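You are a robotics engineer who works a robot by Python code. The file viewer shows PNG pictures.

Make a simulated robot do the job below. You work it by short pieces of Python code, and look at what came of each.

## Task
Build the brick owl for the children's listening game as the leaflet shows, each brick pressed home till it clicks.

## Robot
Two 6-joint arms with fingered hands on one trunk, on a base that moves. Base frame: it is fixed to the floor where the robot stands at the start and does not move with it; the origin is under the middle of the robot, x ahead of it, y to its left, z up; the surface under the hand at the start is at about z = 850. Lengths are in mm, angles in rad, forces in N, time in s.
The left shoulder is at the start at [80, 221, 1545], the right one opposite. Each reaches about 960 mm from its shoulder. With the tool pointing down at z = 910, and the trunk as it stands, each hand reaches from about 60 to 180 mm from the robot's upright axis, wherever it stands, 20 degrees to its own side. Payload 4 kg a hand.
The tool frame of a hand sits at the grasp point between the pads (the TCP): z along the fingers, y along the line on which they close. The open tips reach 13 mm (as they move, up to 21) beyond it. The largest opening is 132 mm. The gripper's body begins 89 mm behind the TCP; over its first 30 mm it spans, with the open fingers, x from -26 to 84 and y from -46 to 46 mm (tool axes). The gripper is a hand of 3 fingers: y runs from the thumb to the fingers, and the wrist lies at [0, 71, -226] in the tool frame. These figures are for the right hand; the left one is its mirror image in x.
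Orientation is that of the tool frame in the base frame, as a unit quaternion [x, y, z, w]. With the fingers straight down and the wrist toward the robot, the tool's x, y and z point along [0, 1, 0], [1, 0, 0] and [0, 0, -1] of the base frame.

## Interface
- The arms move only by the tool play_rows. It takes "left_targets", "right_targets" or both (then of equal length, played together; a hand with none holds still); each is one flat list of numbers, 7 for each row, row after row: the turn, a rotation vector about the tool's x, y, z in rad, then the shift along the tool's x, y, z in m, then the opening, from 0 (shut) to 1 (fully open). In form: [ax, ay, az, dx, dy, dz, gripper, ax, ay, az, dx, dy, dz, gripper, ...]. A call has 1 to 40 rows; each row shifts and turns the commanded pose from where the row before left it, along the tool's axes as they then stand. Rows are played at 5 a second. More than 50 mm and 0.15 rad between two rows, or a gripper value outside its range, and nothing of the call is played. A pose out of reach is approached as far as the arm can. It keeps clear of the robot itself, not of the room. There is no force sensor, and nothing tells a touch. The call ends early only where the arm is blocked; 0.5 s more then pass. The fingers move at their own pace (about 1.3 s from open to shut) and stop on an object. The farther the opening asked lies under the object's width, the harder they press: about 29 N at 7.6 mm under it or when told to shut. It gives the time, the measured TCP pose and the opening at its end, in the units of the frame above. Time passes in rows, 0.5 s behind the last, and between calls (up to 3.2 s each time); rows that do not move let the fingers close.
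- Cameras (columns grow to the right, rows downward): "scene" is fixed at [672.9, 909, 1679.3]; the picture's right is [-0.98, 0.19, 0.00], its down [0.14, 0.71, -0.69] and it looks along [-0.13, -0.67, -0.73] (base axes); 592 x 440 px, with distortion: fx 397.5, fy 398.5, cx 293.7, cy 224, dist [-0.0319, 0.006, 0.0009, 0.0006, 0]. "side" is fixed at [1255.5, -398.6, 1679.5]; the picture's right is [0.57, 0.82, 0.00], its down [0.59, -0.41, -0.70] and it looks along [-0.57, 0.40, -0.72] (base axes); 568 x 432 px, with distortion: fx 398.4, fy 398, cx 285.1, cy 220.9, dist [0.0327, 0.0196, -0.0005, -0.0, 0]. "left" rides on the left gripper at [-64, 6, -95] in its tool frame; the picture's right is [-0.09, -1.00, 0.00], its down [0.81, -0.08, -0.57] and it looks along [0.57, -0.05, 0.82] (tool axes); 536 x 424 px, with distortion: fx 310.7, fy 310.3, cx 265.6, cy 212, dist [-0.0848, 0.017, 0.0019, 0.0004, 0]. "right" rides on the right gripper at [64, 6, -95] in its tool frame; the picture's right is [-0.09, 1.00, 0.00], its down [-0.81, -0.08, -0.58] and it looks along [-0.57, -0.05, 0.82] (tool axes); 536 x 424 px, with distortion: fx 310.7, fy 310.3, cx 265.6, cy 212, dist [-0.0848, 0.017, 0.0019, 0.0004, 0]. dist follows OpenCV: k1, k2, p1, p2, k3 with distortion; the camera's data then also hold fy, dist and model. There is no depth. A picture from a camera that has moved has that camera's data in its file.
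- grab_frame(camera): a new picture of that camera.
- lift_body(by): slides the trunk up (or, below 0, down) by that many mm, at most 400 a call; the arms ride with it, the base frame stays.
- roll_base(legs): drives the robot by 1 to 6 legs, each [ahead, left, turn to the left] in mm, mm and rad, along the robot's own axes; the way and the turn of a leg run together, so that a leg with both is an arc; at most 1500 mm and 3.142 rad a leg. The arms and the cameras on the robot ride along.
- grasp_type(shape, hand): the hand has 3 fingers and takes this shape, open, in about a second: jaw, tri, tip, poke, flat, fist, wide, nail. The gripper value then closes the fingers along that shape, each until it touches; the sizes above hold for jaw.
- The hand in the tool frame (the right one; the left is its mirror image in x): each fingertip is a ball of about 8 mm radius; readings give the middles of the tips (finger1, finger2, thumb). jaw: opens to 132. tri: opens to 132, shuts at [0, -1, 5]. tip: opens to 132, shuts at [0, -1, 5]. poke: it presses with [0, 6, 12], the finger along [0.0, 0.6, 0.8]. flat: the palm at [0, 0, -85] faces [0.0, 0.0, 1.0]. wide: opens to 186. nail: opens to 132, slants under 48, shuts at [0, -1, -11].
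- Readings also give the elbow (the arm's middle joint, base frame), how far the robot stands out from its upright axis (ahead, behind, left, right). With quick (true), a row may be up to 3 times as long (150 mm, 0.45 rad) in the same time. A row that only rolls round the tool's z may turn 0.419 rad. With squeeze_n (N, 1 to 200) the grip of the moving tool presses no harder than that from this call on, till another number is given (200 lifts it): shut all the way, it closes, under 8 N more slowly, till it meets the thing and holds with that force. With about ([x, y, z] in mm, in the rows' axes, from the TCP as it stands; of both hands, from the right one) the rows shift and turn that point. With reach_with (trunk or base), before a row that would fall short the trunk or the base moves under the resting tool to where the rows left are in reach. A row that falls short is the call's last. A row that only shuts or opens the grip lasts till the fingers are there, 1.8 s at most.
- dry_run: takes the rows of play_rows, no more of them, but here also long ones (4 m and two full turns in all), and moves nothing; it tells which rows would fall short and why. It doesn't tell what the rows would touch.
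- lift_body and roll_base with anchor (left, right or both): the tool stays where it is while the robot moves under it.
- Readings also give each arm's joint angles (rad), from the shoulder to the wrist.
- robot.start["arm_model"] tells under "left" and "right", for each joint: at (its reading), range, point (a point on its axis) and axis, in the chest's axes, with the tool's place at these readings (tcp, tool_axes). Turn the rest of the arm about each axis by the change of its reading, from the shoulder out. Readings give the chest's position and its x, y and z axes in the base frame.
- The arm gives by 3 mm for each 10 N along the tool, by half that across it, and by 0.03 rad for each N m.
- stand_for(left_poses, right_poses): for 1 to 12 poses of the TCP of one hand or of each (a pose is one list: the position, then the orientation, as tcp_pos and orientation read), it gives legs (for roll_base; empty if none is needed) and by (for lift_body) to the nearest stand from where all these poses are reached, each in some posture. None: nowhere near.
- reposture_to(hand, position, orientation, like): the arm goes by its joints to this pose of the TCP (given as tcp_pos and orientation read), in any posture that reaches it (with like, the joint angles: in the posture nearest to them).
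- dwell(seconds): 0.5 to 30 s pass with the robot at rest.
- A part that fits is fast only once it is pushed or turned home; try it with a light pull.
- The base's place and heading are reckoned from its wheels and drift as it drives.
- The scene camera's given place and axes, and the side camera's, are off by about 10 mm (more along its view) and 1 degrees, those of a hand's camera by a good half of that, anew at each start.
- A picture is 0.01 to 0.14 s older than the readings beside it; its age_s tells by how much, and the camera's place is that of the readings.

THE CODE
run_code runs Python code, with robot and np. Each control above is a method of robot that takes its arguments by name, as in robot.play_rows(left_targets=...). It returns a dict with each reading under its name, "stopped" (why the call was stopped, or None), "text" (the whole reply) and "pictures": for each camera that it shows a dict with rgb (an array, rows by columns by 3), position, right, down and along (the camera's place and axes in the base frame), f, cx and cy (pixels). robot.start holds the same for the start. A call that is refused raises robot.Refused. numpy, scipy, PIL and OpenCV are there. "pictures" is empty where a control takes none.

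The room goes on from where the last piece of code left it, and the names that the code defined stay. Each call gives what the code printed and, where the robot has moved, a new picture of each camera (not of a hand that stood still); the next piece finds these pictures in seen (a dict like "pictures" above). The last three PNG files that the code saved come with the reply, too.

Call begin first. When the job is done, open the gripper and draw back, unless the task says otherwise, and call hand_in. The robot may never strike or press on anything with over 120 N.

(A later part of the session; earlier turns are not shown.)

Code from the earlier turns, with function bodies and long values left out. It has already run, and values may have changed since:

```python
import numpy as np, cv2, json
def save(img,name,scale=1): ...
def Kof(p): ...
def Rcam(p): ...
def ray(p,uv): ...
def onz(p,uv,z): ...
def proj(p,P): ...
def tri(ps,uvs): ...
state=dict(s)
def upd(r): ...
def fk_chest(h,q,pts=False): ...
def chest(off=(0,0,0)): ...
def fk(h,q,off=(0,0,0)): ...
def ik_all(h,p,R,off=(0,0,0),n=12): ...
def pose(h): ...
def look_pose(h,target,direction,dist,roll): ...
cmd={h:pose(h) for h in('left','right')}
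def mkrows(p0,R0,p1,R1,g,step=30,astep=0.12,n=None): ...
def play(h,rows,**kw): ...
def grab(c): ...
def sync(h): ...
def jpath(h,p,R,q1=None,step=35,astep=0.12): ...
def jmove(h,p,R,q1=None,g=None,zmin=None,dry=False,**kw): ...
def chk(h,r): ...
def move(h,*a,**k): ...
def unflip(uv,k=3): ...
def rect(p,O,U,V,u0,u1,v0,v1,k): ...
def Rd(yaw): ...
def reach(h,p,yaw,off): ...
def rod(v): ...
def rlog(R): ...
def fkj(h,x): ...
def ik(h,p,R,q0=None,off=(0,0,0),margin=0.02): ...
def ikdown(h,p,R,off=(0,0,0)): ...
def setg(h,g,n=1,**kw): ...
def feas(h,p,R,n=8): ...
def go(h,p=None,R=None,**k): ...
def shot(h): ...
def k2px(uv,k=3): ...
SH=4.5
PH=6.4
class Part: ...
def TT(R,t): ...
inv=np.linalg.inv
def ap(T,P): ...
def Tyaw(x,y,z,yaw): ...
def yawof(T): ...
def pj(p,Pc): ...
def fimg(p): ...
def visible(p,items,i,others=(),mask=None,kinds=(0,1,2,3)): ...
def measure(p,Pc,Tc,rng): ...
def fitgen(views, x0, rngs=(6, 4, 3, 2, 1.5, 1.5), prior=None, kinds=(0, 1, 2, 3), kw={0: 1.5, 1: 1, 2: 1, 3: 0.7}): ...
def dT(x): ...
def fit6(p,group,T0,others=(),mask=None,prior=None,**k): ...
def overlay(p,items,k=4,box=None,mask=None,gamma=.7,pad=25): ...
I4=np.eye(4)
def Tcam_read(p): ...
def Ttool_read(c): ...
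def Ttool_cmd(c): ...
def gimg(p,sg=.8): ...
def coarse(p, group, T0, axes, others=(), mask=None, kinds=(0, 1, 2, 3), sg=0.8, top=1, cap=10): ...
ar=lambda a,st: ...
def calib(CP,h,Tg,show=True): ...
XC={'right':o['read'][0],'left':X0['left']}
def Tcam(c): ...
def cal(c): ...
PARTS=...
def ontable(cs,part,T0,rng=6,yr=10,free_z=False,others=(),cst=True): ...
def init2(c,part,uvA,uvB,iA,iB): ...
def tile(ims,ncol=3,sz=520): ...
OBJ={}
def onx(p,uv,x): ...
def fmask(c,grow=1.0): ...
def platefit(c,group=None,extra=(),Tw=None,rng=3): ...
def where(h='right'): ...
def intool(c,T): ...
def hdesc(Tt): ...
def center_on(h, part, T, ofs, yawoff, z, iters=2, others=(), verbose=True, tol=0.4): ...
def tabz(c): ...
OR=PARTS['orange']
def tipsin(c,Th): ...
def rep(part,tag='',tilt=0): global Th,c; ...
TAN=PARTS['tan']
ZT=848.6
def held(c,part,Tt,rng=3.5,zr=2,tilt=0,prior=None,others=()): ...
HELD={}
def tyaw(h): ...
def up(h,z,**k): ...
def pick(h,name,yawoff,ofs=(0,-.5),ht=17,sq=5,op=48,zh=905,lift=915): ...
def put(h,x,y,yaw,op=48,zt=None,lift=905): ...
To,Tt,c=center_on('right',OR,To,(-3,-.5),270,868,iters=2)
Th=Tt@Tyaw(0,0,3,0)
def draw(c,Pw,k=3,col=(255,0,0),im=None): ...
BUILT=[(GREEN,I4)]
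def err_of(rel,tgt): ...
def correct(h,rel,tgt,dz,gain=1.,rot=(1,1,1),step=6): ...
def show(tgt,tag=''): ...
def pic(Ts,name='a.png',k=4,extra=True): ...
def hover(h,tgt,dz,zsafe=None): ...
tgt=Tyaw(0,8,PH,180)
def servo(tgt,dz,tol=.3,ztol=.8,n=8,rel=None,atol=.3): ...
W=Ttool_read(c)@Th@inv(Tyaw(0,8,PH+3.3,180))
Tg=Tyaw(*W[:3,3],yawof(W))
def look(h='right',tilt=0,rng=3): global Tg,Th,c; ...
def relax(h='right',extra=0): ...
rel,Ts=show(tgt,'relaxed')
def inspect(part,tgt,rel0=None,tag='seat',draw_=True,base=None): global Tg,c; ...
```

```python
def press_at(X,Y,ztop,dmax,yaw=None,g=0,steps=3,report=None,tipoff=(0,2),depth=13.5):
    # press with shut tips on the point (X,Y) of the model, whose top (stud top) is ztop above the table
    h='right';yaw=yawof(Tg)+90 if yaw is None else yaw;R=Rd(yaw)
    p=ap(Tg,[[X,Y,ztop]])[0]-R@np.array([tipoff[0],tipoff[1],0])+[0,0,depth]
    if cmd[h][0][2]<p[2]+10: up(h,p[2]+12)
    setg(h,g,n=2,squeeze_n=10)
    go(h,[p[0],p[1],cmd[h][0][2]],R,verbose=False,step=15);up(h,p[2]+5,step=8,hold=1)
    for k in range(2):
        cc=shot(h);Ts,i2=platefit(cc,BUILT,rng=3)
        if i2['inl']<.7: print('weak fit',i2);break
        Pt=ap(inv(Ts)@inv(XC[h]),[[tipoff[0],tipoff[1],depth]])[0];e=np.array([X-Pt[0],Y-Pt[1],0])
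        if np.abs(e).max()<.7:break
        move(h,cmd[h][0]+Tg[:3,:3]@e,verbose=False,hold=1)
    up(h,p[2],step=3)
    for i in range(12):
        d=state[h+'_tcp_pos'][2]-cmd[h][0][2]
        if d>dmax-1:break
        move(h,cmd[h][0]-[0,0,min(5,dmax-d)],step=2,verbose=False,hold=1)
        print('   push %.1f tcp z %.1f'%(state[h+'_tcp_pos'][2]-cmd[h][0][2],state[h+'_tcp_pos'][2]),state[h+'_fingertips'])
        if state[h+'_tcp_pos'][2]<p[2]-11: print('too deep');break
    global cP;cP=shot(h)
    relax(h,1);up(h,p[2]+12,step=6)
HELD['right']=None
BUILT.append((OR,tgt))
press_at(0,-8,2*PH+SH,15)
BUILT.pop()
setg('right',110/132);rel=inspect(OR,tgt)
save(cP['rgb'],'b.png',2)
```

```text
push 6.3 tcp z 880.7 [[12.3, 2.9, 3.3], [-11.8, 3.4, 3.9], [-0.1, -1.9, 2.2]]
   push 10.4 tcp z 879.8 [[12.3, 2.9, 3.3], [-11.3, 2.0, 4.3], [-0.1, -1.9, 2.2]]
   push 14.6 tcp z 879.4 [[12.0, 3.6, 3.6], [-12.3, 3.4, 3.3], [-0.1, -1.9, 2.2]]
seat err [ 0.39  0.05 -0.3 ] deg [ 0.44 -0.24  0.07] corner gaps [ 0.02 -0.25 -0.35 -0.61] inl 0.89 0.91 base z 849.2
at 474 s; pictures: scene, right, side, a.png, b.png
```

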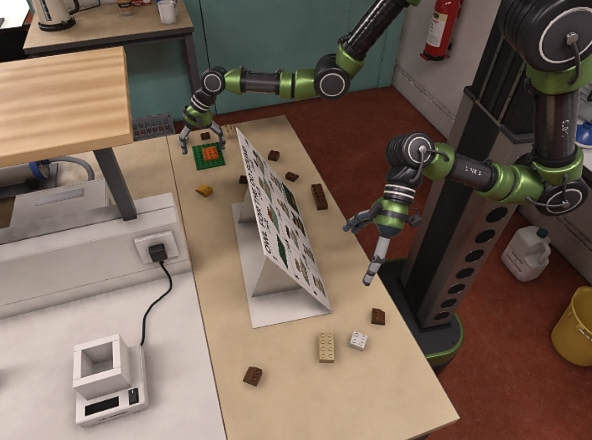

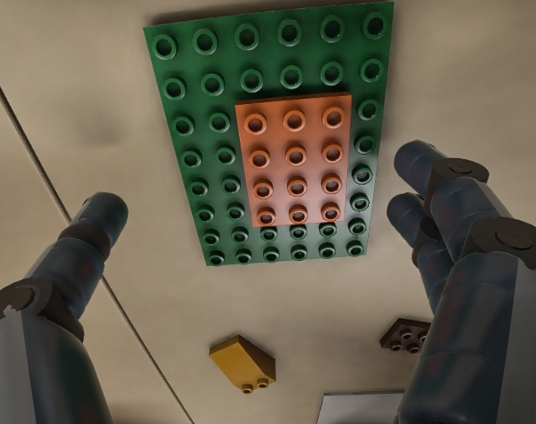

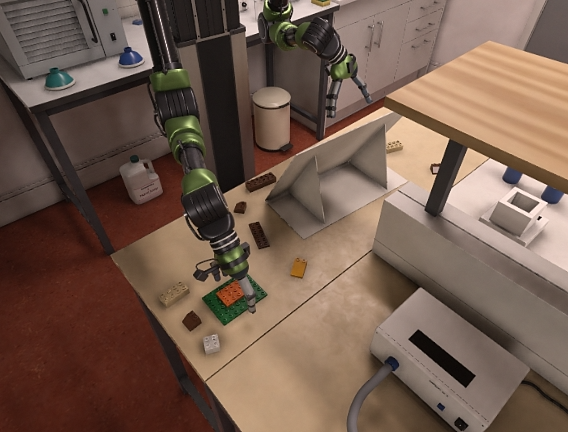

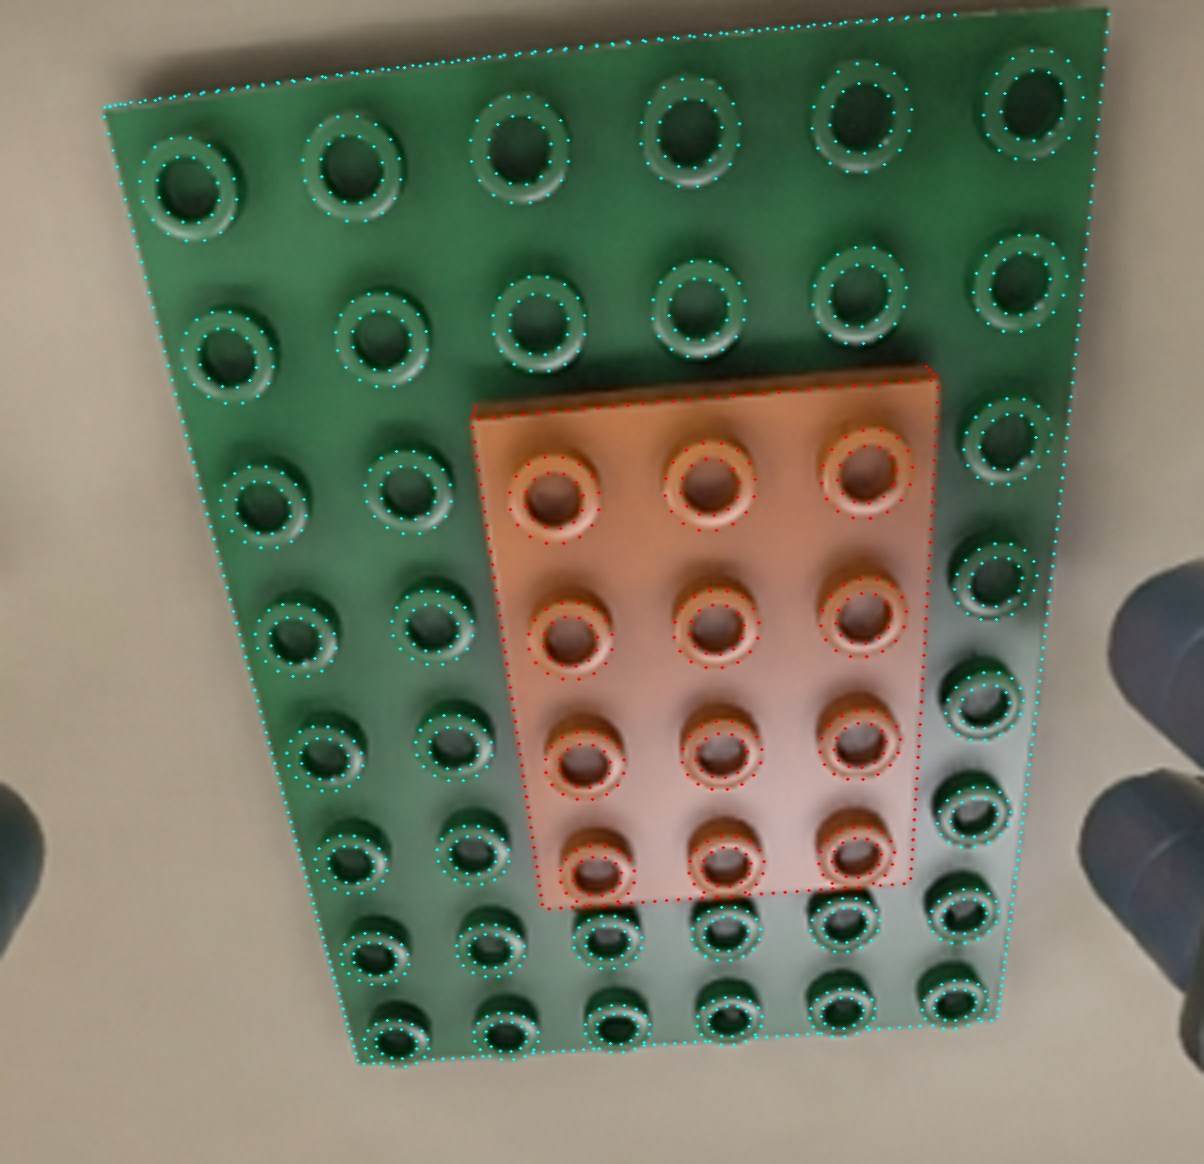

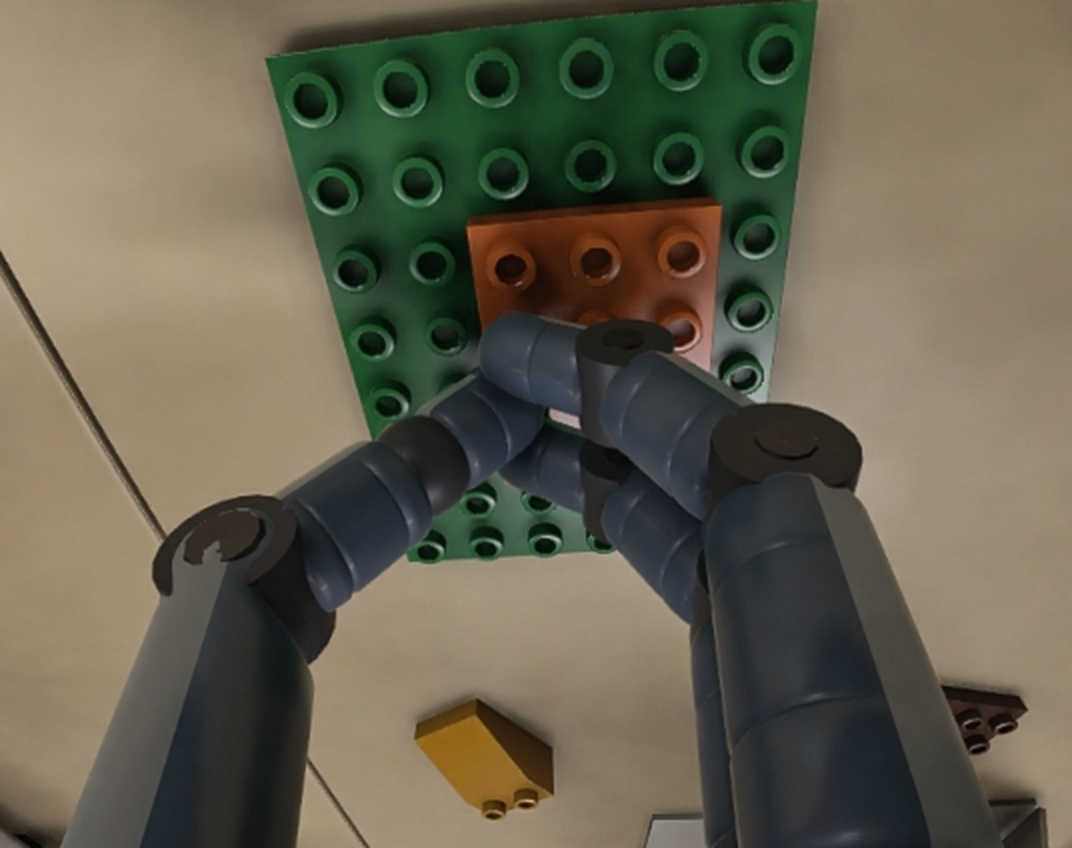

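```python
BUILT.append((OR,tgt))
press_at(0,11,2*PH+SH,19)
BUILT.pop()
setg('right',110/132);rel=inspect(OR,tgt,draw_=False)
BUILT.append((OR,tgt));T_or=tgt
up('right',915)
c,Th=pick('right','tanR',270,ht=21,sq=10,lift=915)
tgt=Tyaw(0,0,2*PH,180)
hover('right',tgt,16)
rel,Ts=show(tgt)
pic(Ts)
```

```text
push 5.3 tcp z 879.7 [[12.2, 3.4, 4.3], [-11.8, 3.8, 4.2], [0.2, -3.9, 2.4]]
   push 9.9 tcp z 879.3 [[12.2, 3.4, 4.3], [-12.6, 2.6, 3.3], [0.2, -3.9, 2.4]]
   push 14.0 tcp z 878.4 [[12.1, 2.3, 3.3], [-12.3, 3.4, 2.9], [0.0, -2.6, 2.9]]
   push 19.0 tcp z 878.4 [[12.1, 2.3, 3.3], [-12.3, 3.4, 2.9], [0.0, -2.6, 2.9]]
seat err [ 0.51 -0.21 -0.6 ] deg [-0.28 -0.38 -0.16] corner gaps [-0.5  -0.92 -0.27 -0.69] inl 0.89 0.91 base z 849.1
before grip pos [-0.15 -0.51 20.94] tilt(x,y) [-0.06  0.05] yaw 0.19
held pos [ 0.01 -0.43 19.79] tilt(x,y) [0.26 1.39] yaw 0.12 {'n': 351, 'inl': 0.88, 'med': 0.22, 'w': 0.9} w 28.7
lifted pos [-0.14 -0.52 19.96] tilt(x,y) [0.37 1.56] yaw 0.26 {'n': 351, 'inl': 0.88, 'med': 0.24, 'w': 0.94} w 28.7
 err [-0.8  -0.49 16.15] deg [-0.9  -0.18  0.69] inl 0.92 0.88 n 942 w 29.3 inhand [ 0.14 -0.76 19.47] push -0.5
at 503 s; pictures: scene, right, side, a.png
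```

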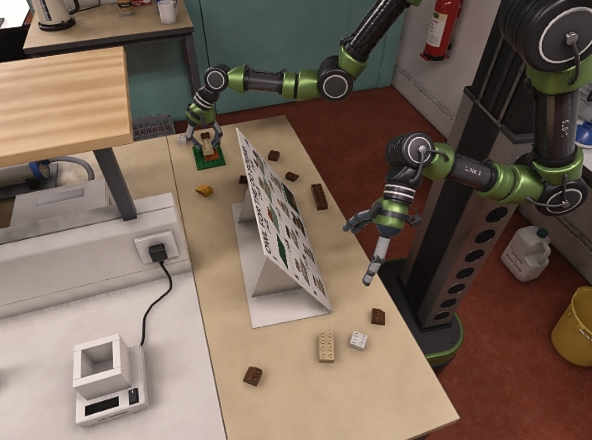

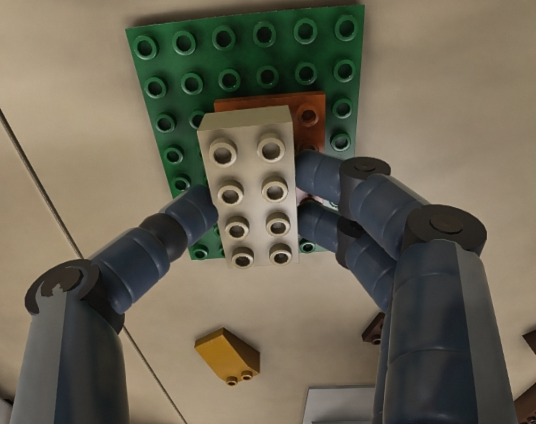

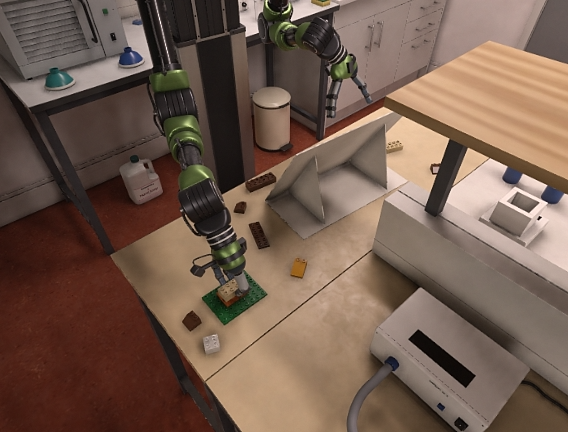

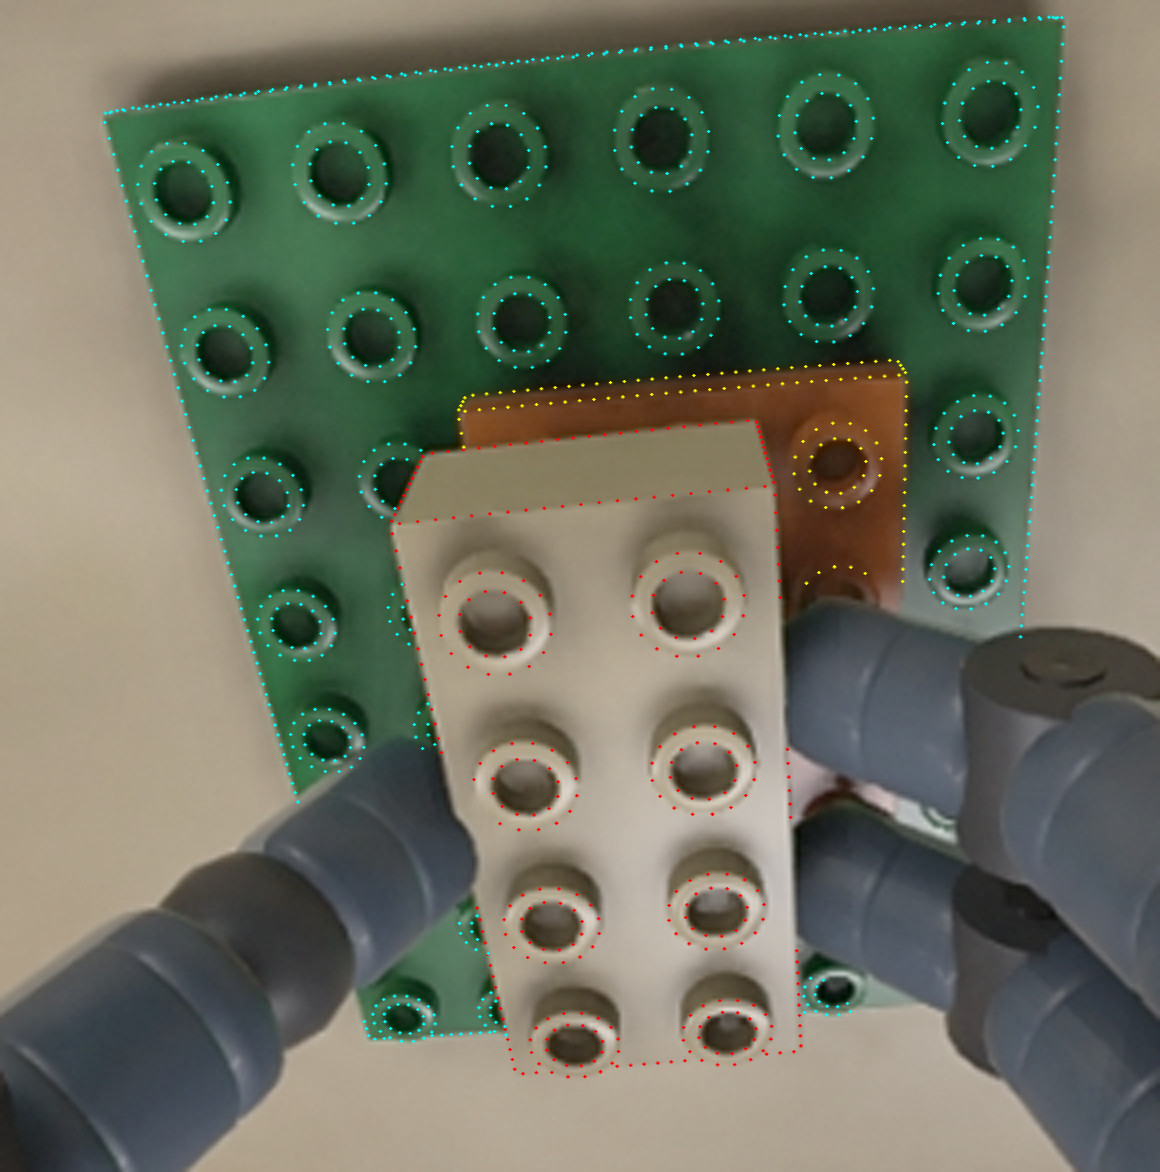

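```python
def servo(tgt,dz,tol=.3,ztol=.7,n=8,rel=None,atol=.35):
    h0=HELD['right'][1][:3,3].copy()
    if rel is None: rel,Ts=show(tgt,'servo')
    for i in range(n):
        e,w=err_of(rel,tgt)
        near=abs(e[2]-dz)<ztol
        correct('right',rel,tgt,e[2] if near else dz,gain=.85,rot=(0,0,1 if abs(w[2])>atol*.7 else 0))
        rel,Ts=show(tgt,'servo');e,w=err_of(rel,tgt)
        assert np.linalg.norm(HELD['right'][1][:3,3]-h0)<1.8,'slipped'
        assert abs((Tcam(c)@Ts)[2,3]-ZT)<3,'base off'
        if np.abs(e[:2]).max()<tol and abs(e[2]-dz)<ztol and abs(w[2])<atol:break
    return rel,Ts
def seton(tgt,n=6,pushmax=4,step=1.5):
    for i in range(n):
        move('right',cmd['right'][0]-[0,0,step],verbose=False,hold=1);rel,Ts=show(tgt,'set')
        if c['tcp'][2]-cmd['right'][0][2]>pushmax:break
    return rel,Ts
correct('right',rel,tgt,10,rot=(1,.5,1));rel,Ts=show(tgt)
rel,Ts=servo(tgt,6.3,rel=rel)
rel,Ts=seton(tgt)
pic(Ts)
```

```text
err [ 0.63 -0.53 10.18] deg [-0.31  0.14 -0.3 ] inl 0.92 0.9 n 922 w 29.3 inhand [ 0.15 -0.82 19.5 ] push 1.8
servo err [-0.17 -0.11  5.99] deg [-0.25  0.16 -0.31] inl 0.93 0.92 n 965 w 29.3 inhand [ 0.15 -0.82 19.51] push 0.6
set err [-0.25  0.91  4.32] deg [-0.21  0.05 -0.26] inl 0.93 0.91 n 1006 w 29.3 inhand [ 0.15 -0.77 19.43] push 0.3
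set err [-0.54 -0.06  3.84] deg [-0.07 -0.34 -0.3 ] inl 0.92 0.91 n 1001 w 29.3 inhand [ 0.07 -0.76 19.33] push 0.9
set err [ 0.5  -0.2   3.23] deg [-0.13 -0.07 -0.12] inl 0.92 0.93 n 974 w 29.8 inhand [ 0.2  -0.94 19.13] push 1.8
set err [ 0.51 -0.22  3.13] deg [-0.22 -0.01 -0.16] inl 0.93 0.91 n 981 w 29.9 inhand [ 0.2  -1.11 19.01] push 3.1
set err [ 0.49 -0.2   3.09] deg [-0.26 -0.11 -0.12] inl 0.94 0.91 n 981 w 29.9 inhand [ 0.15 -1.17 18.71] push 4.3
at 508 s; pictures: scene, right, side, a.png
```

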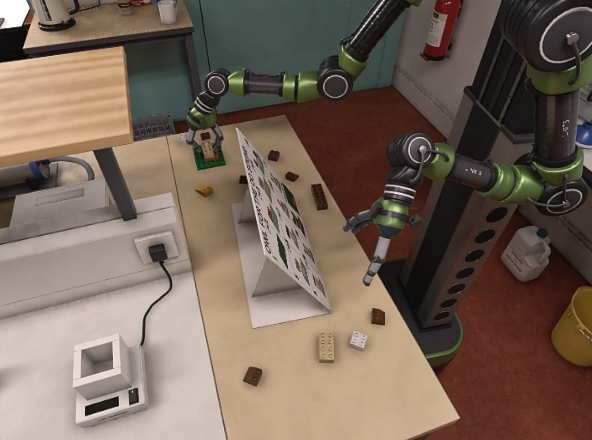

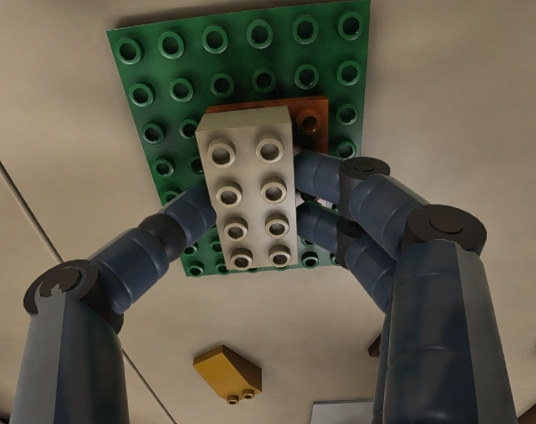

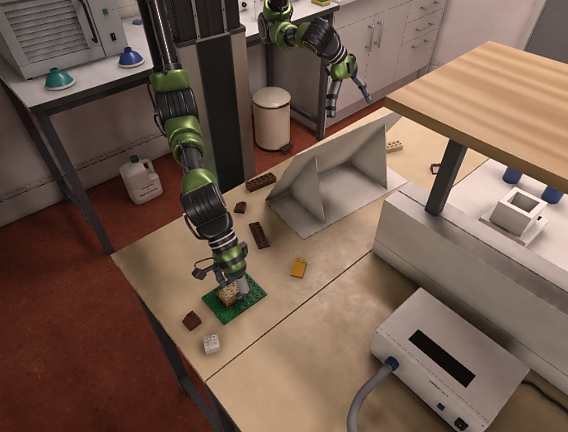

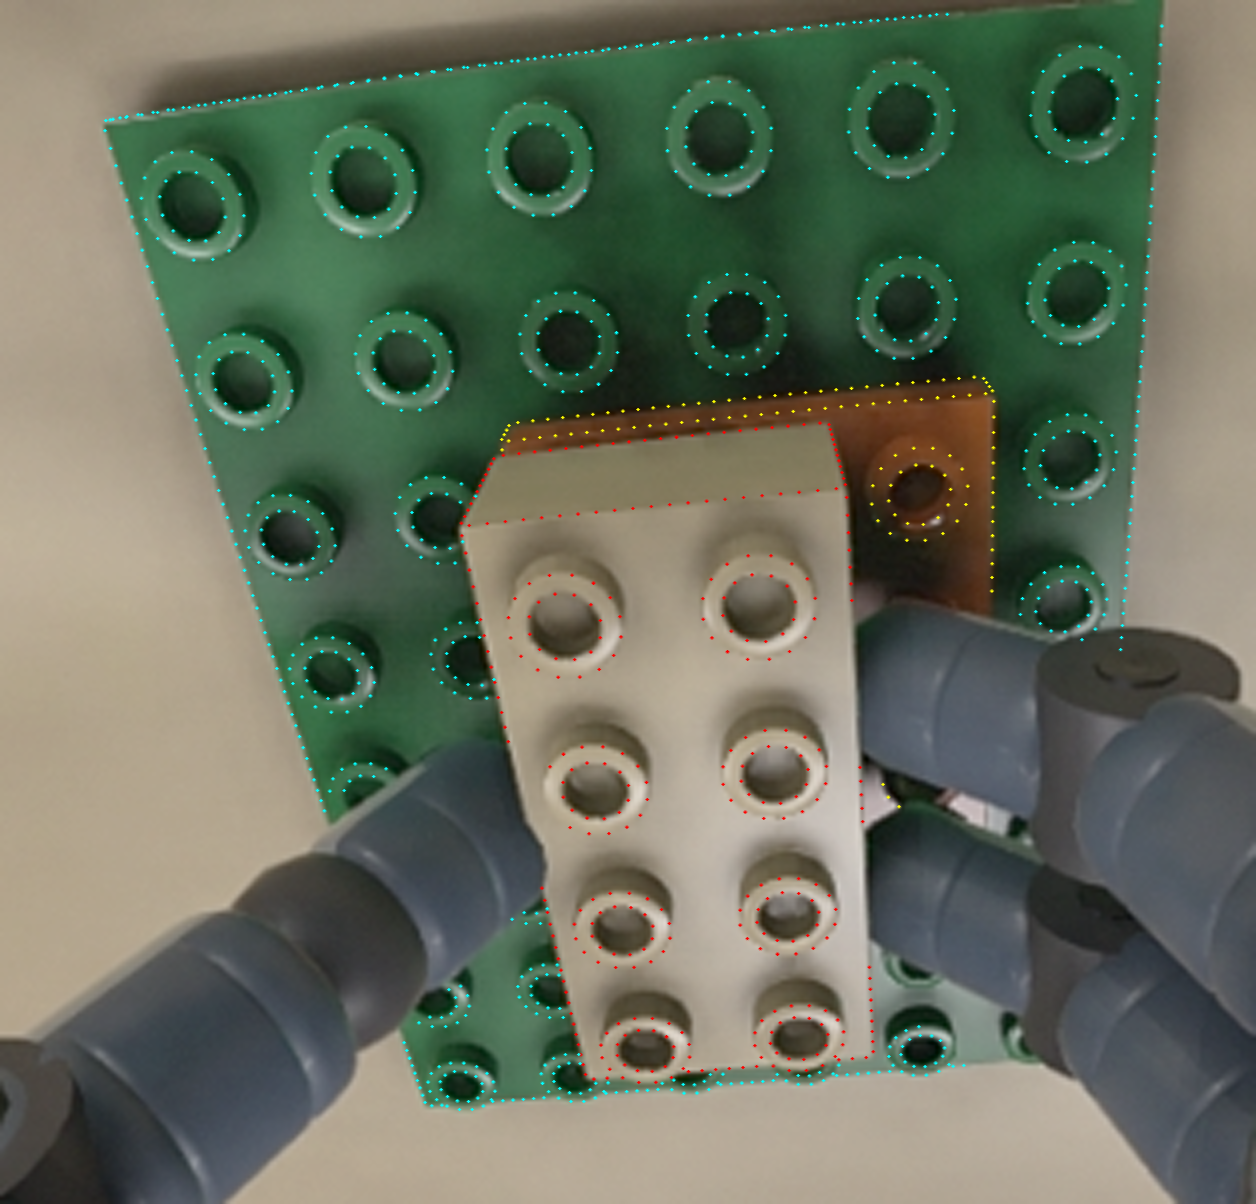

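```python
def release(op=46,rise=24):
    relax(extra=.3);setg('right',op/132);up('right',cmd['right'][0][2]+rise,step=6);HELD['right']=None
def home(part,tgt,pts,gap=3.2,**k):
    for (X,Y,d) in pts:
        BUILT.append((part,TT(np.eye(3),[0,0,gap])@tgt))
        try: press_at(X,Y,tgt[2,3]+part.h+SH+gap,d,**k)
        finally: BUILT.pop()
        setg('right',100/132);rel=inspect(part,tgt);gap=max(0,rel[2,3]-tgt[2,3])
    return rel
release()
rel=home(TAN,tgt,[(0,0,19)],tipoff=(0,1))
```

```text
push 3.3 tcp z 900.1 [[12.4, 3.5, 3.4], [-11.5, 3.0, 3.7], [-0.1, -3.5, 2.1]]
   push 8.5 tcp z 900.3 [[12.4, 3.5, 3.4], [-11.5, 3.0, 3.7], [-0.2, -2.3, 2.3]]
   push 11.5 tcp z 898.3 [[12.2, 3.0, 2.7], [-11.6, 3.7, 2.4], [0.5, -2.5, 1.1]]
   push 14.1 tcp z 895.9 [[11.8, 3.9, 4.4], [-12.1, 3.4, 4.4], [-0.5, -0.5, 0.9]]
   push 18.9 tcp z 895.8 [[12.2, 3.4, 3.7], [-12.0, 3.6, 4.3], [-0.3, -1.1, 0.2]]
seat err [ 0.7  -0.36 -0.72] deg [-0.54 -0.53 -0.14] corner gaps [-0.57 -1.16 -0.27 -0.86] inl 0.9 0.87 base z 849.4
at 526 s; pictures: scene, right, side, a.png
```

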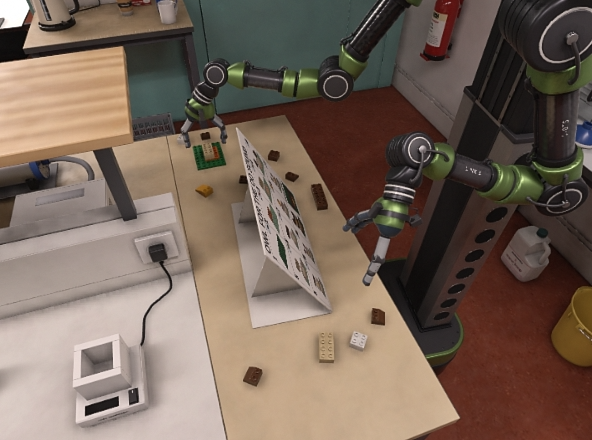

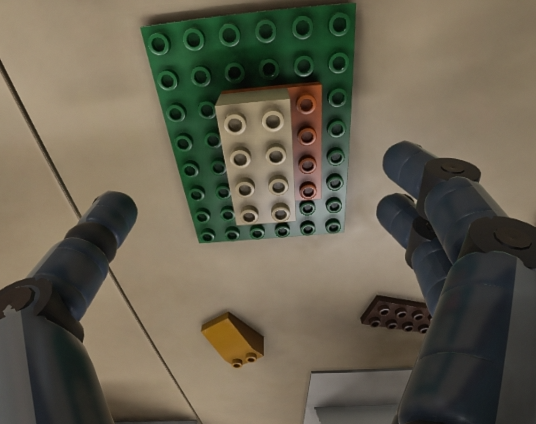

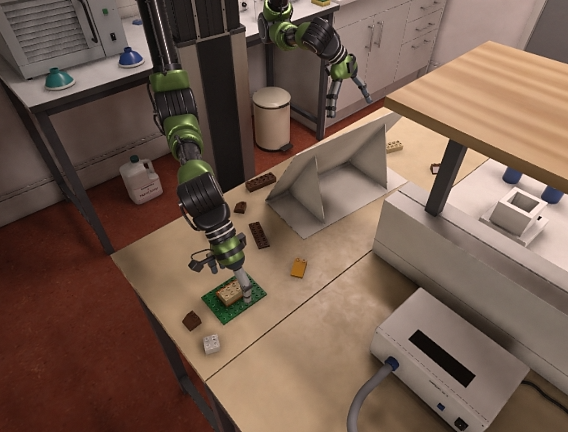

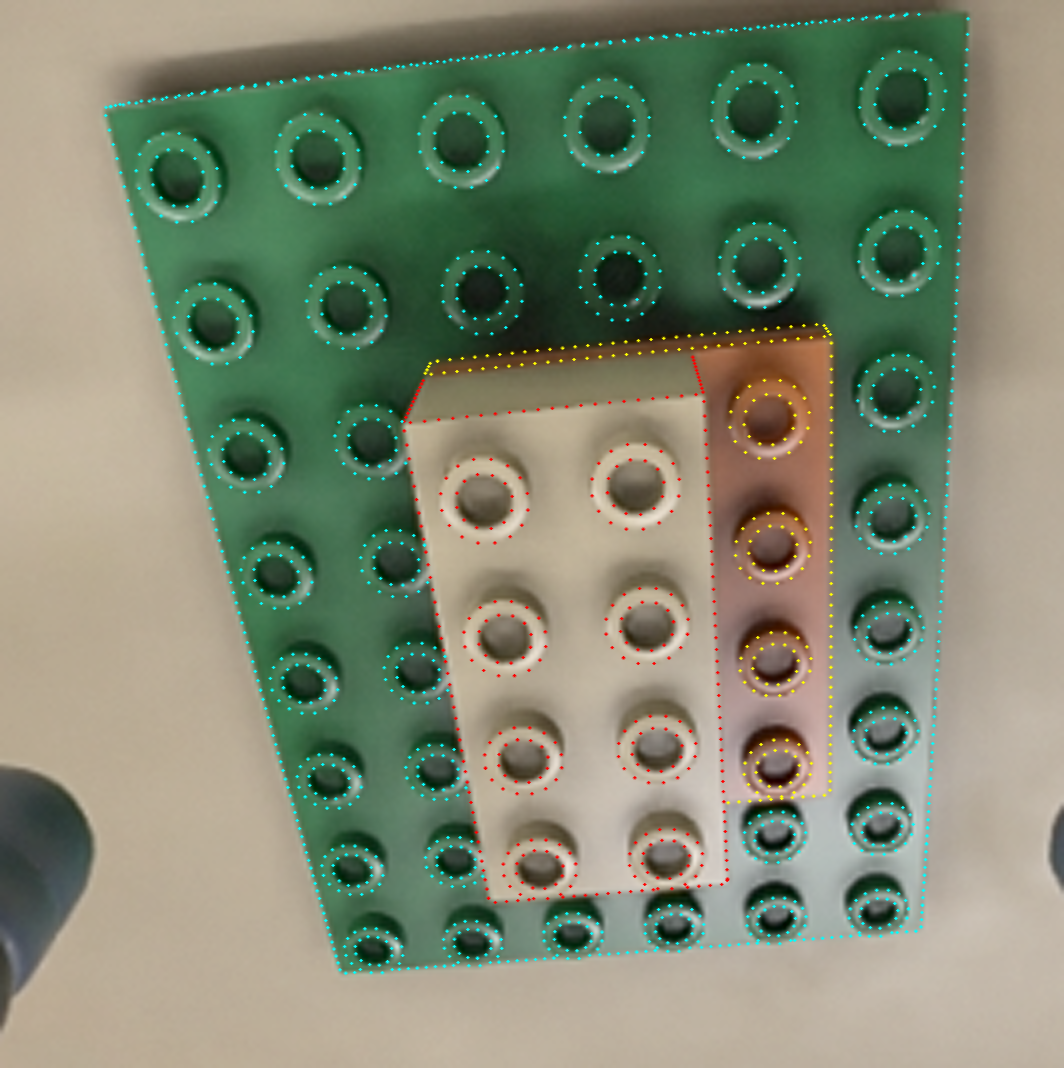

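```python
BUILT.append((TAN,tgt));SL=PARTS['slope']
up('right',915)
c,Th=pick('right','slA',270,ofs=(2,-.5),ht=20,sq=5,lift=925)
tgt=Tyaw(-48,0,PH,180)
tout=Tyaw(-50.5,0,PH,180)
hover('right',tout,36)
rel,Ts=show(tout)
pic(Ts)
```

```text
before grip pos [ 2.24 -0.41 20.41] tilt(x,y) [-0.26  0.15] yaw 0.34
held pos [ 2.66 -1.44 20.12] tilt(x,y) [-1.33  1.16] yaw 0.32 {'n': 161, 'inl': 0.89, 'med': 0.26, 'w': 1.09} w 28.5
lifted pos [ 2.57 -1.45 20.11] tilt(x,y) [-1.    1.18] yaw 0.14 {'n': 163, 'inl': 0.91, 'med': 0.23, 'w': 1.11} w 28.2
 err [ 1.12  3.34 35.16] deg [-1.21  0.89  0.2 ] inl 0.87 0.88 n 1061 w 28.2 inhand [ 2.62 -1.45 20.12] push -1.7
at 538 s; pictures: scene, right, side, a.png
```

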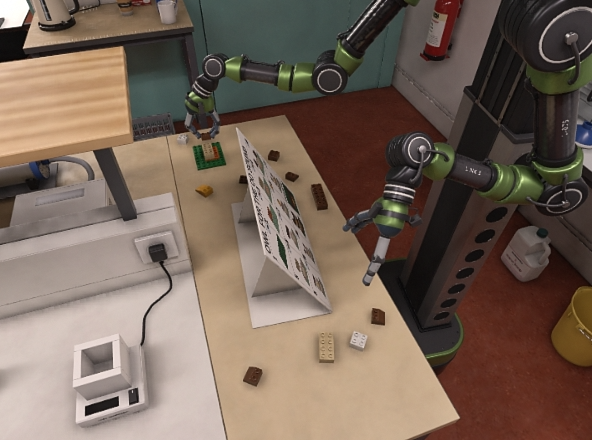

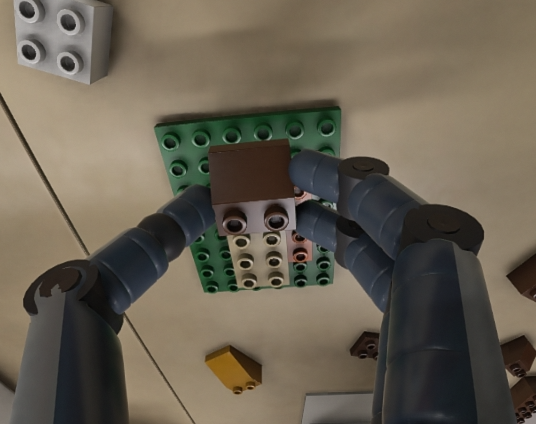

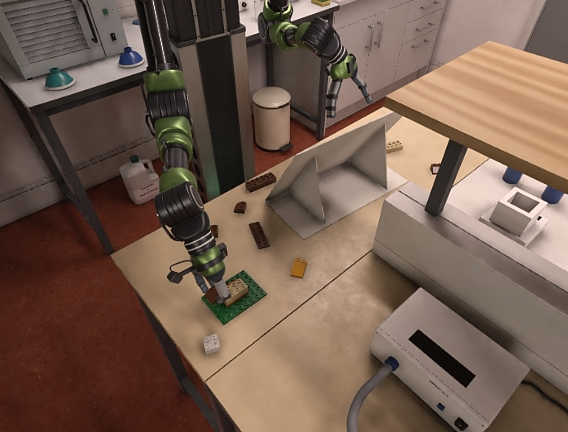

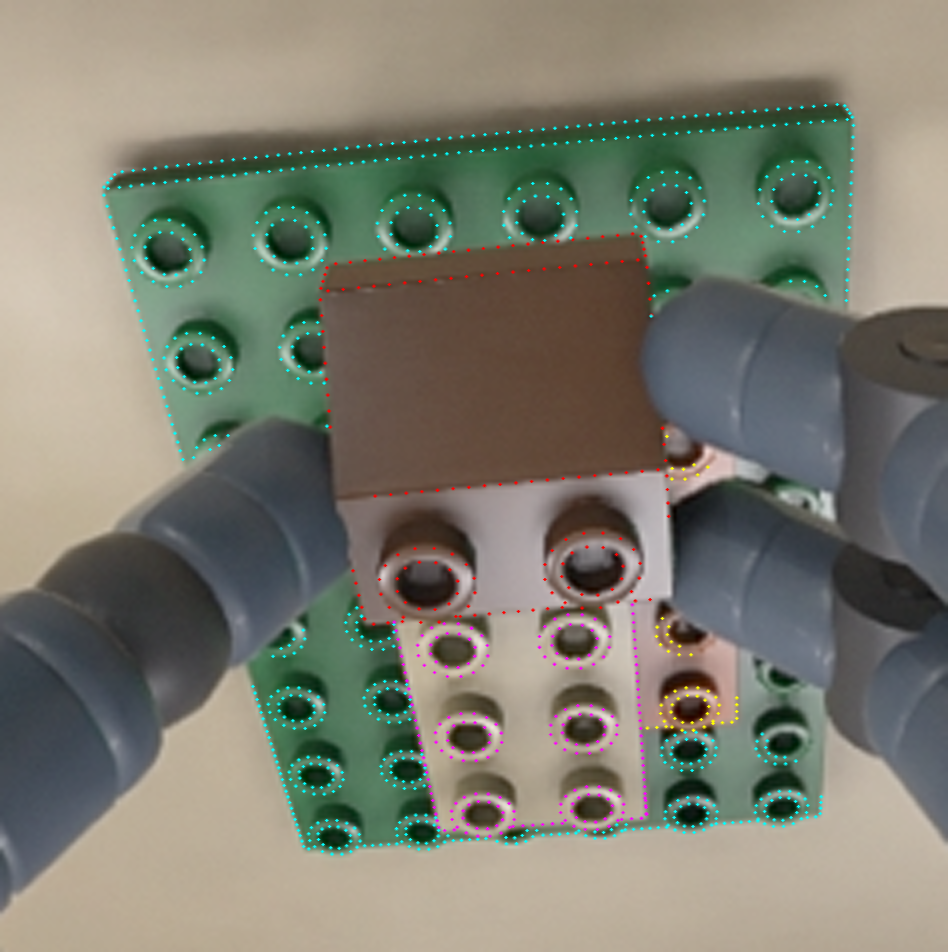

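```python
correct('right',rel,tout,29,rot=(1,.5,1));rel,Ts=show(tout)
rel,Ts=servo(tout,20,rel=rel,tol=.8,ztol=1.5,atol=.6)
rel,Ts=servo(tout,8,rel=rel,tol=.8,ztol=1.2,atol=.6)
t2=Tyaw(-48.2,-.15,PH,180)
rel,Ts=servo(t2,6.3,rel=rel,tol=.4,atol=.5)
rel,Ts=seton(tgt,pushmax=3)
pic(Ts)
```

```text
err [ 0.4  -0.17 28.68] deg [-0.37  0.38 -0.07] inl 0.84 0.9 n 1017 w 28.4 inhand [ 2.54 -1.66 20.16] push -0.8
servo err [-1.32  0.18 20.06] deg [-0.37  0.63 -0.47] inl 0.8 0.9 n 1046 w 28.7 inhand [ 2.87 -1.84 19.85] push -1.5
servo err [-0.08 -0.29 19.8 ] deg [-0.15  0.88 -0.19] inl 0.82 0.89 n 1038 w 28.7 inhand [ 2.86 -1.79 19.97] push -1.1
servo err [-0.68 -1.11  9.09] deg [-0.98  0.44 -0.55] inl 0.81 0.88 n 1091 w 28.7 inhand [ 2.62 -2.07 20.07] push -0.5
servo err [ 0.63 -0.31  8.86] deg [-0.92  0.86  0.13] inl 0.8 0.87 n 1103 w 28.7 inhand [ 2.64 -2.09 20.28] push 0.1
servo err [0.23 0.63 6.45] deg [-0.44  0.93  0.53] inl 0.86 0.86 n 1113 w 28.7 inhand [ 2.71 -1.97 20.22] push 0.8
servo err [-0.77 -0.12  6.53] deg [-0.63  0.65  0.21] inl 0.82 0.88 n 1102 w 28.7 inhand [ 2.8  -1.89 19.89] push 0.0
servo err [-0.74 -0.12  6.52] deg [-0.64  0.83  0.22] inl 0.8 0.89 n 1101 w 28.7 inhand [ 2.77 -1.85 19.99] push 0.1
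servo err [0.47 0.23 7.38] deg [-1.03  0.73 -0.38] inl 0.84 0.9 n 1078 w 28.7 inhand [ 2.67 -1.98 20.11] push 1.4
servo err [0.42 0.39 6.52] deg [-0.98  0.54 -0.43] inl 0.8 0.86 n 1097 w 28.7 inhand [ 2.7  -1.95 19.97] push 1.3
servo err [-0.59  0.63  6.33] deg [-0.86  0.75  0.13] inl 0.82 0.87 n 1107 w 28.7 inhand [ 2.74 -1.95 20.03] push 1.8
servo err [-0.54 -0.13  6.34] deg [-0.71  0.81  0.19] inl 0.82 0.87 n 1100 w 28.7 inhand [ 2.74 -1.91 20.07] push 1.5
servo err [0.57 0.61 6.18] deg [-0.79  0.72  0.08] inl 0.81 0.87 n 1101 w 28.7 inhand [ 2.7  -1.95 20.1 ] push 1.6
set err [0.08 0.13 4.31] deg [0.35 0.35 0.08] inl 0.82 0.87 n 1108 w 28.5 inhand [ 2.73 -2.11 19.74] push -0.4
set err [0.12 0.04 3.36] deg [ 0.82 -0.05  0.56] inl 0.81 0.88 n 1107 w 28.6 inhand [ 2.51 -2.07 19.8 ] push 0.6
set err [ 0.17 -0.06  3.01] deg [ 0.77 -0.32  0.4 ] inl 0.84 0.89 n 1107 w 28.9 inhand [ 2.39 -2.06 19.44] push 1.1
set err [ 0.43 -0.23  2.29] deg [ 0.22 -0.14 -0.11] inl 0.86 0.88 n 1106 w 28.9 inhand [ 2.11 -2.22 19.55] push 1.5
set err [ 0.5  -0.32  2.12] deg [-0.02 -0.13 -0.25] inl 0.86 0.88 n 1109 w 29.2 inhand [ 2.06 -2.21 19.42] push 2.7
set err [ 0.49 -0.24  2.05] deg [-0.06 -0.05 -0.04] inl 0.84 0.89 n 1113 w 29.5 inhand [ 1.97 -2.1  18.72] push 3.9
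at 550 s; pictures: scene, right, side, a.png
```

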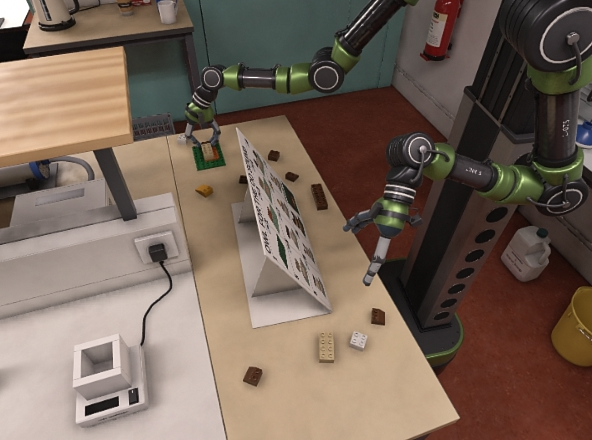

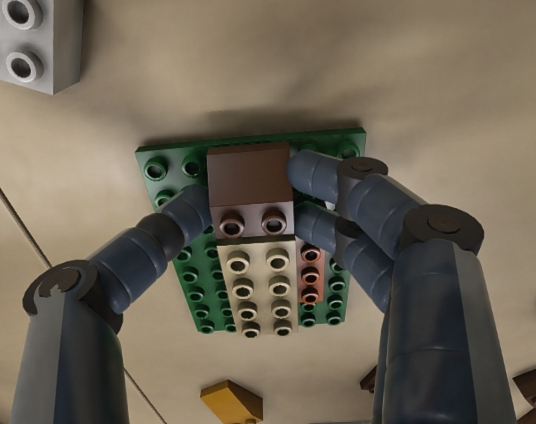

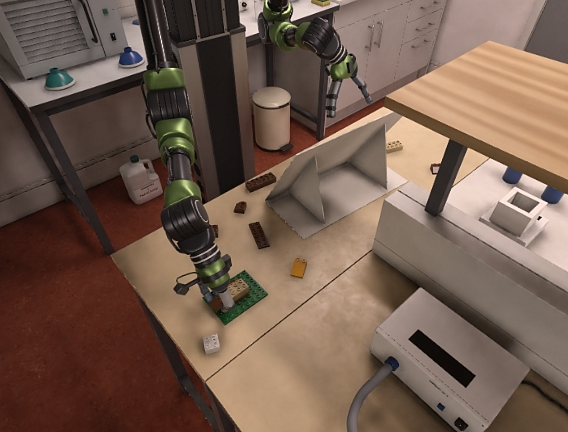

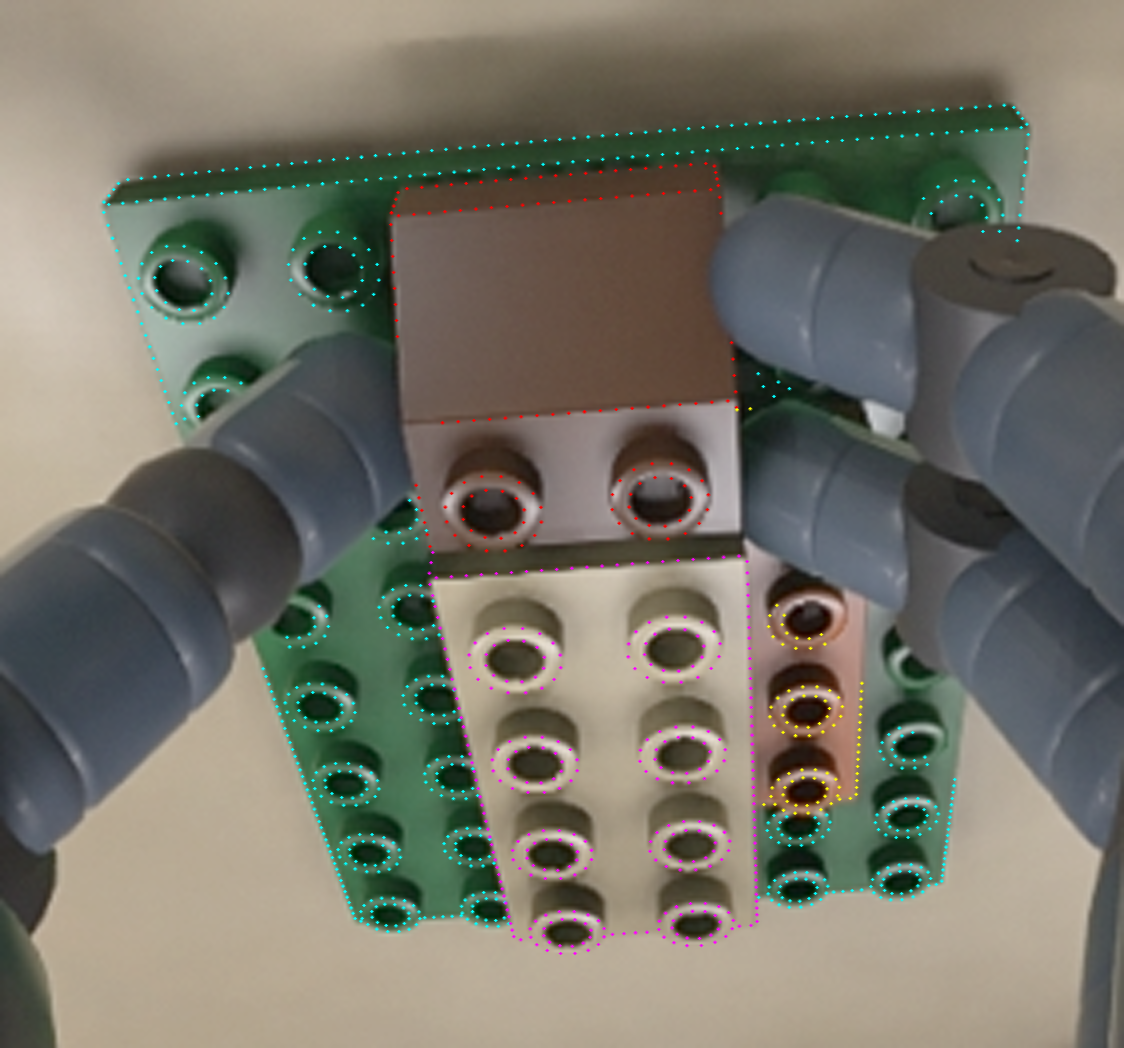

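```python
release(rise=26)
rel=home(SL,tgt,[(-44.5,0,13)],tipoff=(-12,3),depth=12)
save(cP['rgb'],'b.png',2)
```

```text
push 2.7 tcp z 891.6 [[11.9, 3.0, 5.7], [-12.3, 3.4, 4.2], [0.2, -2.3, 4.0]]
   push 7.1 tcp z 891.0 [[11.9, 3.9, 4.8], [-11.9, 4.3, 3.1], [0.2, -2.3, 4.0]]
   push 9.4 tcp z 888.3 [[11.9, 3.9, 4.8], [-11.9, 4.3, 3.1], [0.2, -2.3, 4.0]]
   push 12.5 tcp z 887.8 [[11.8, 2.6, 5.5], [-11.9, 4.3, 2.1], [0.5, -2.0, 3.8]]
seat err [ 0.64  0.19 -0.9 ] deg [0.47 0.36 0.19] corner gaps [-0.87 -0.67 -1.12 -0.93] inl 0.86 0.87 base z 849.8
at 567 s; pictures: scene, right, side, a.png, b.png
```

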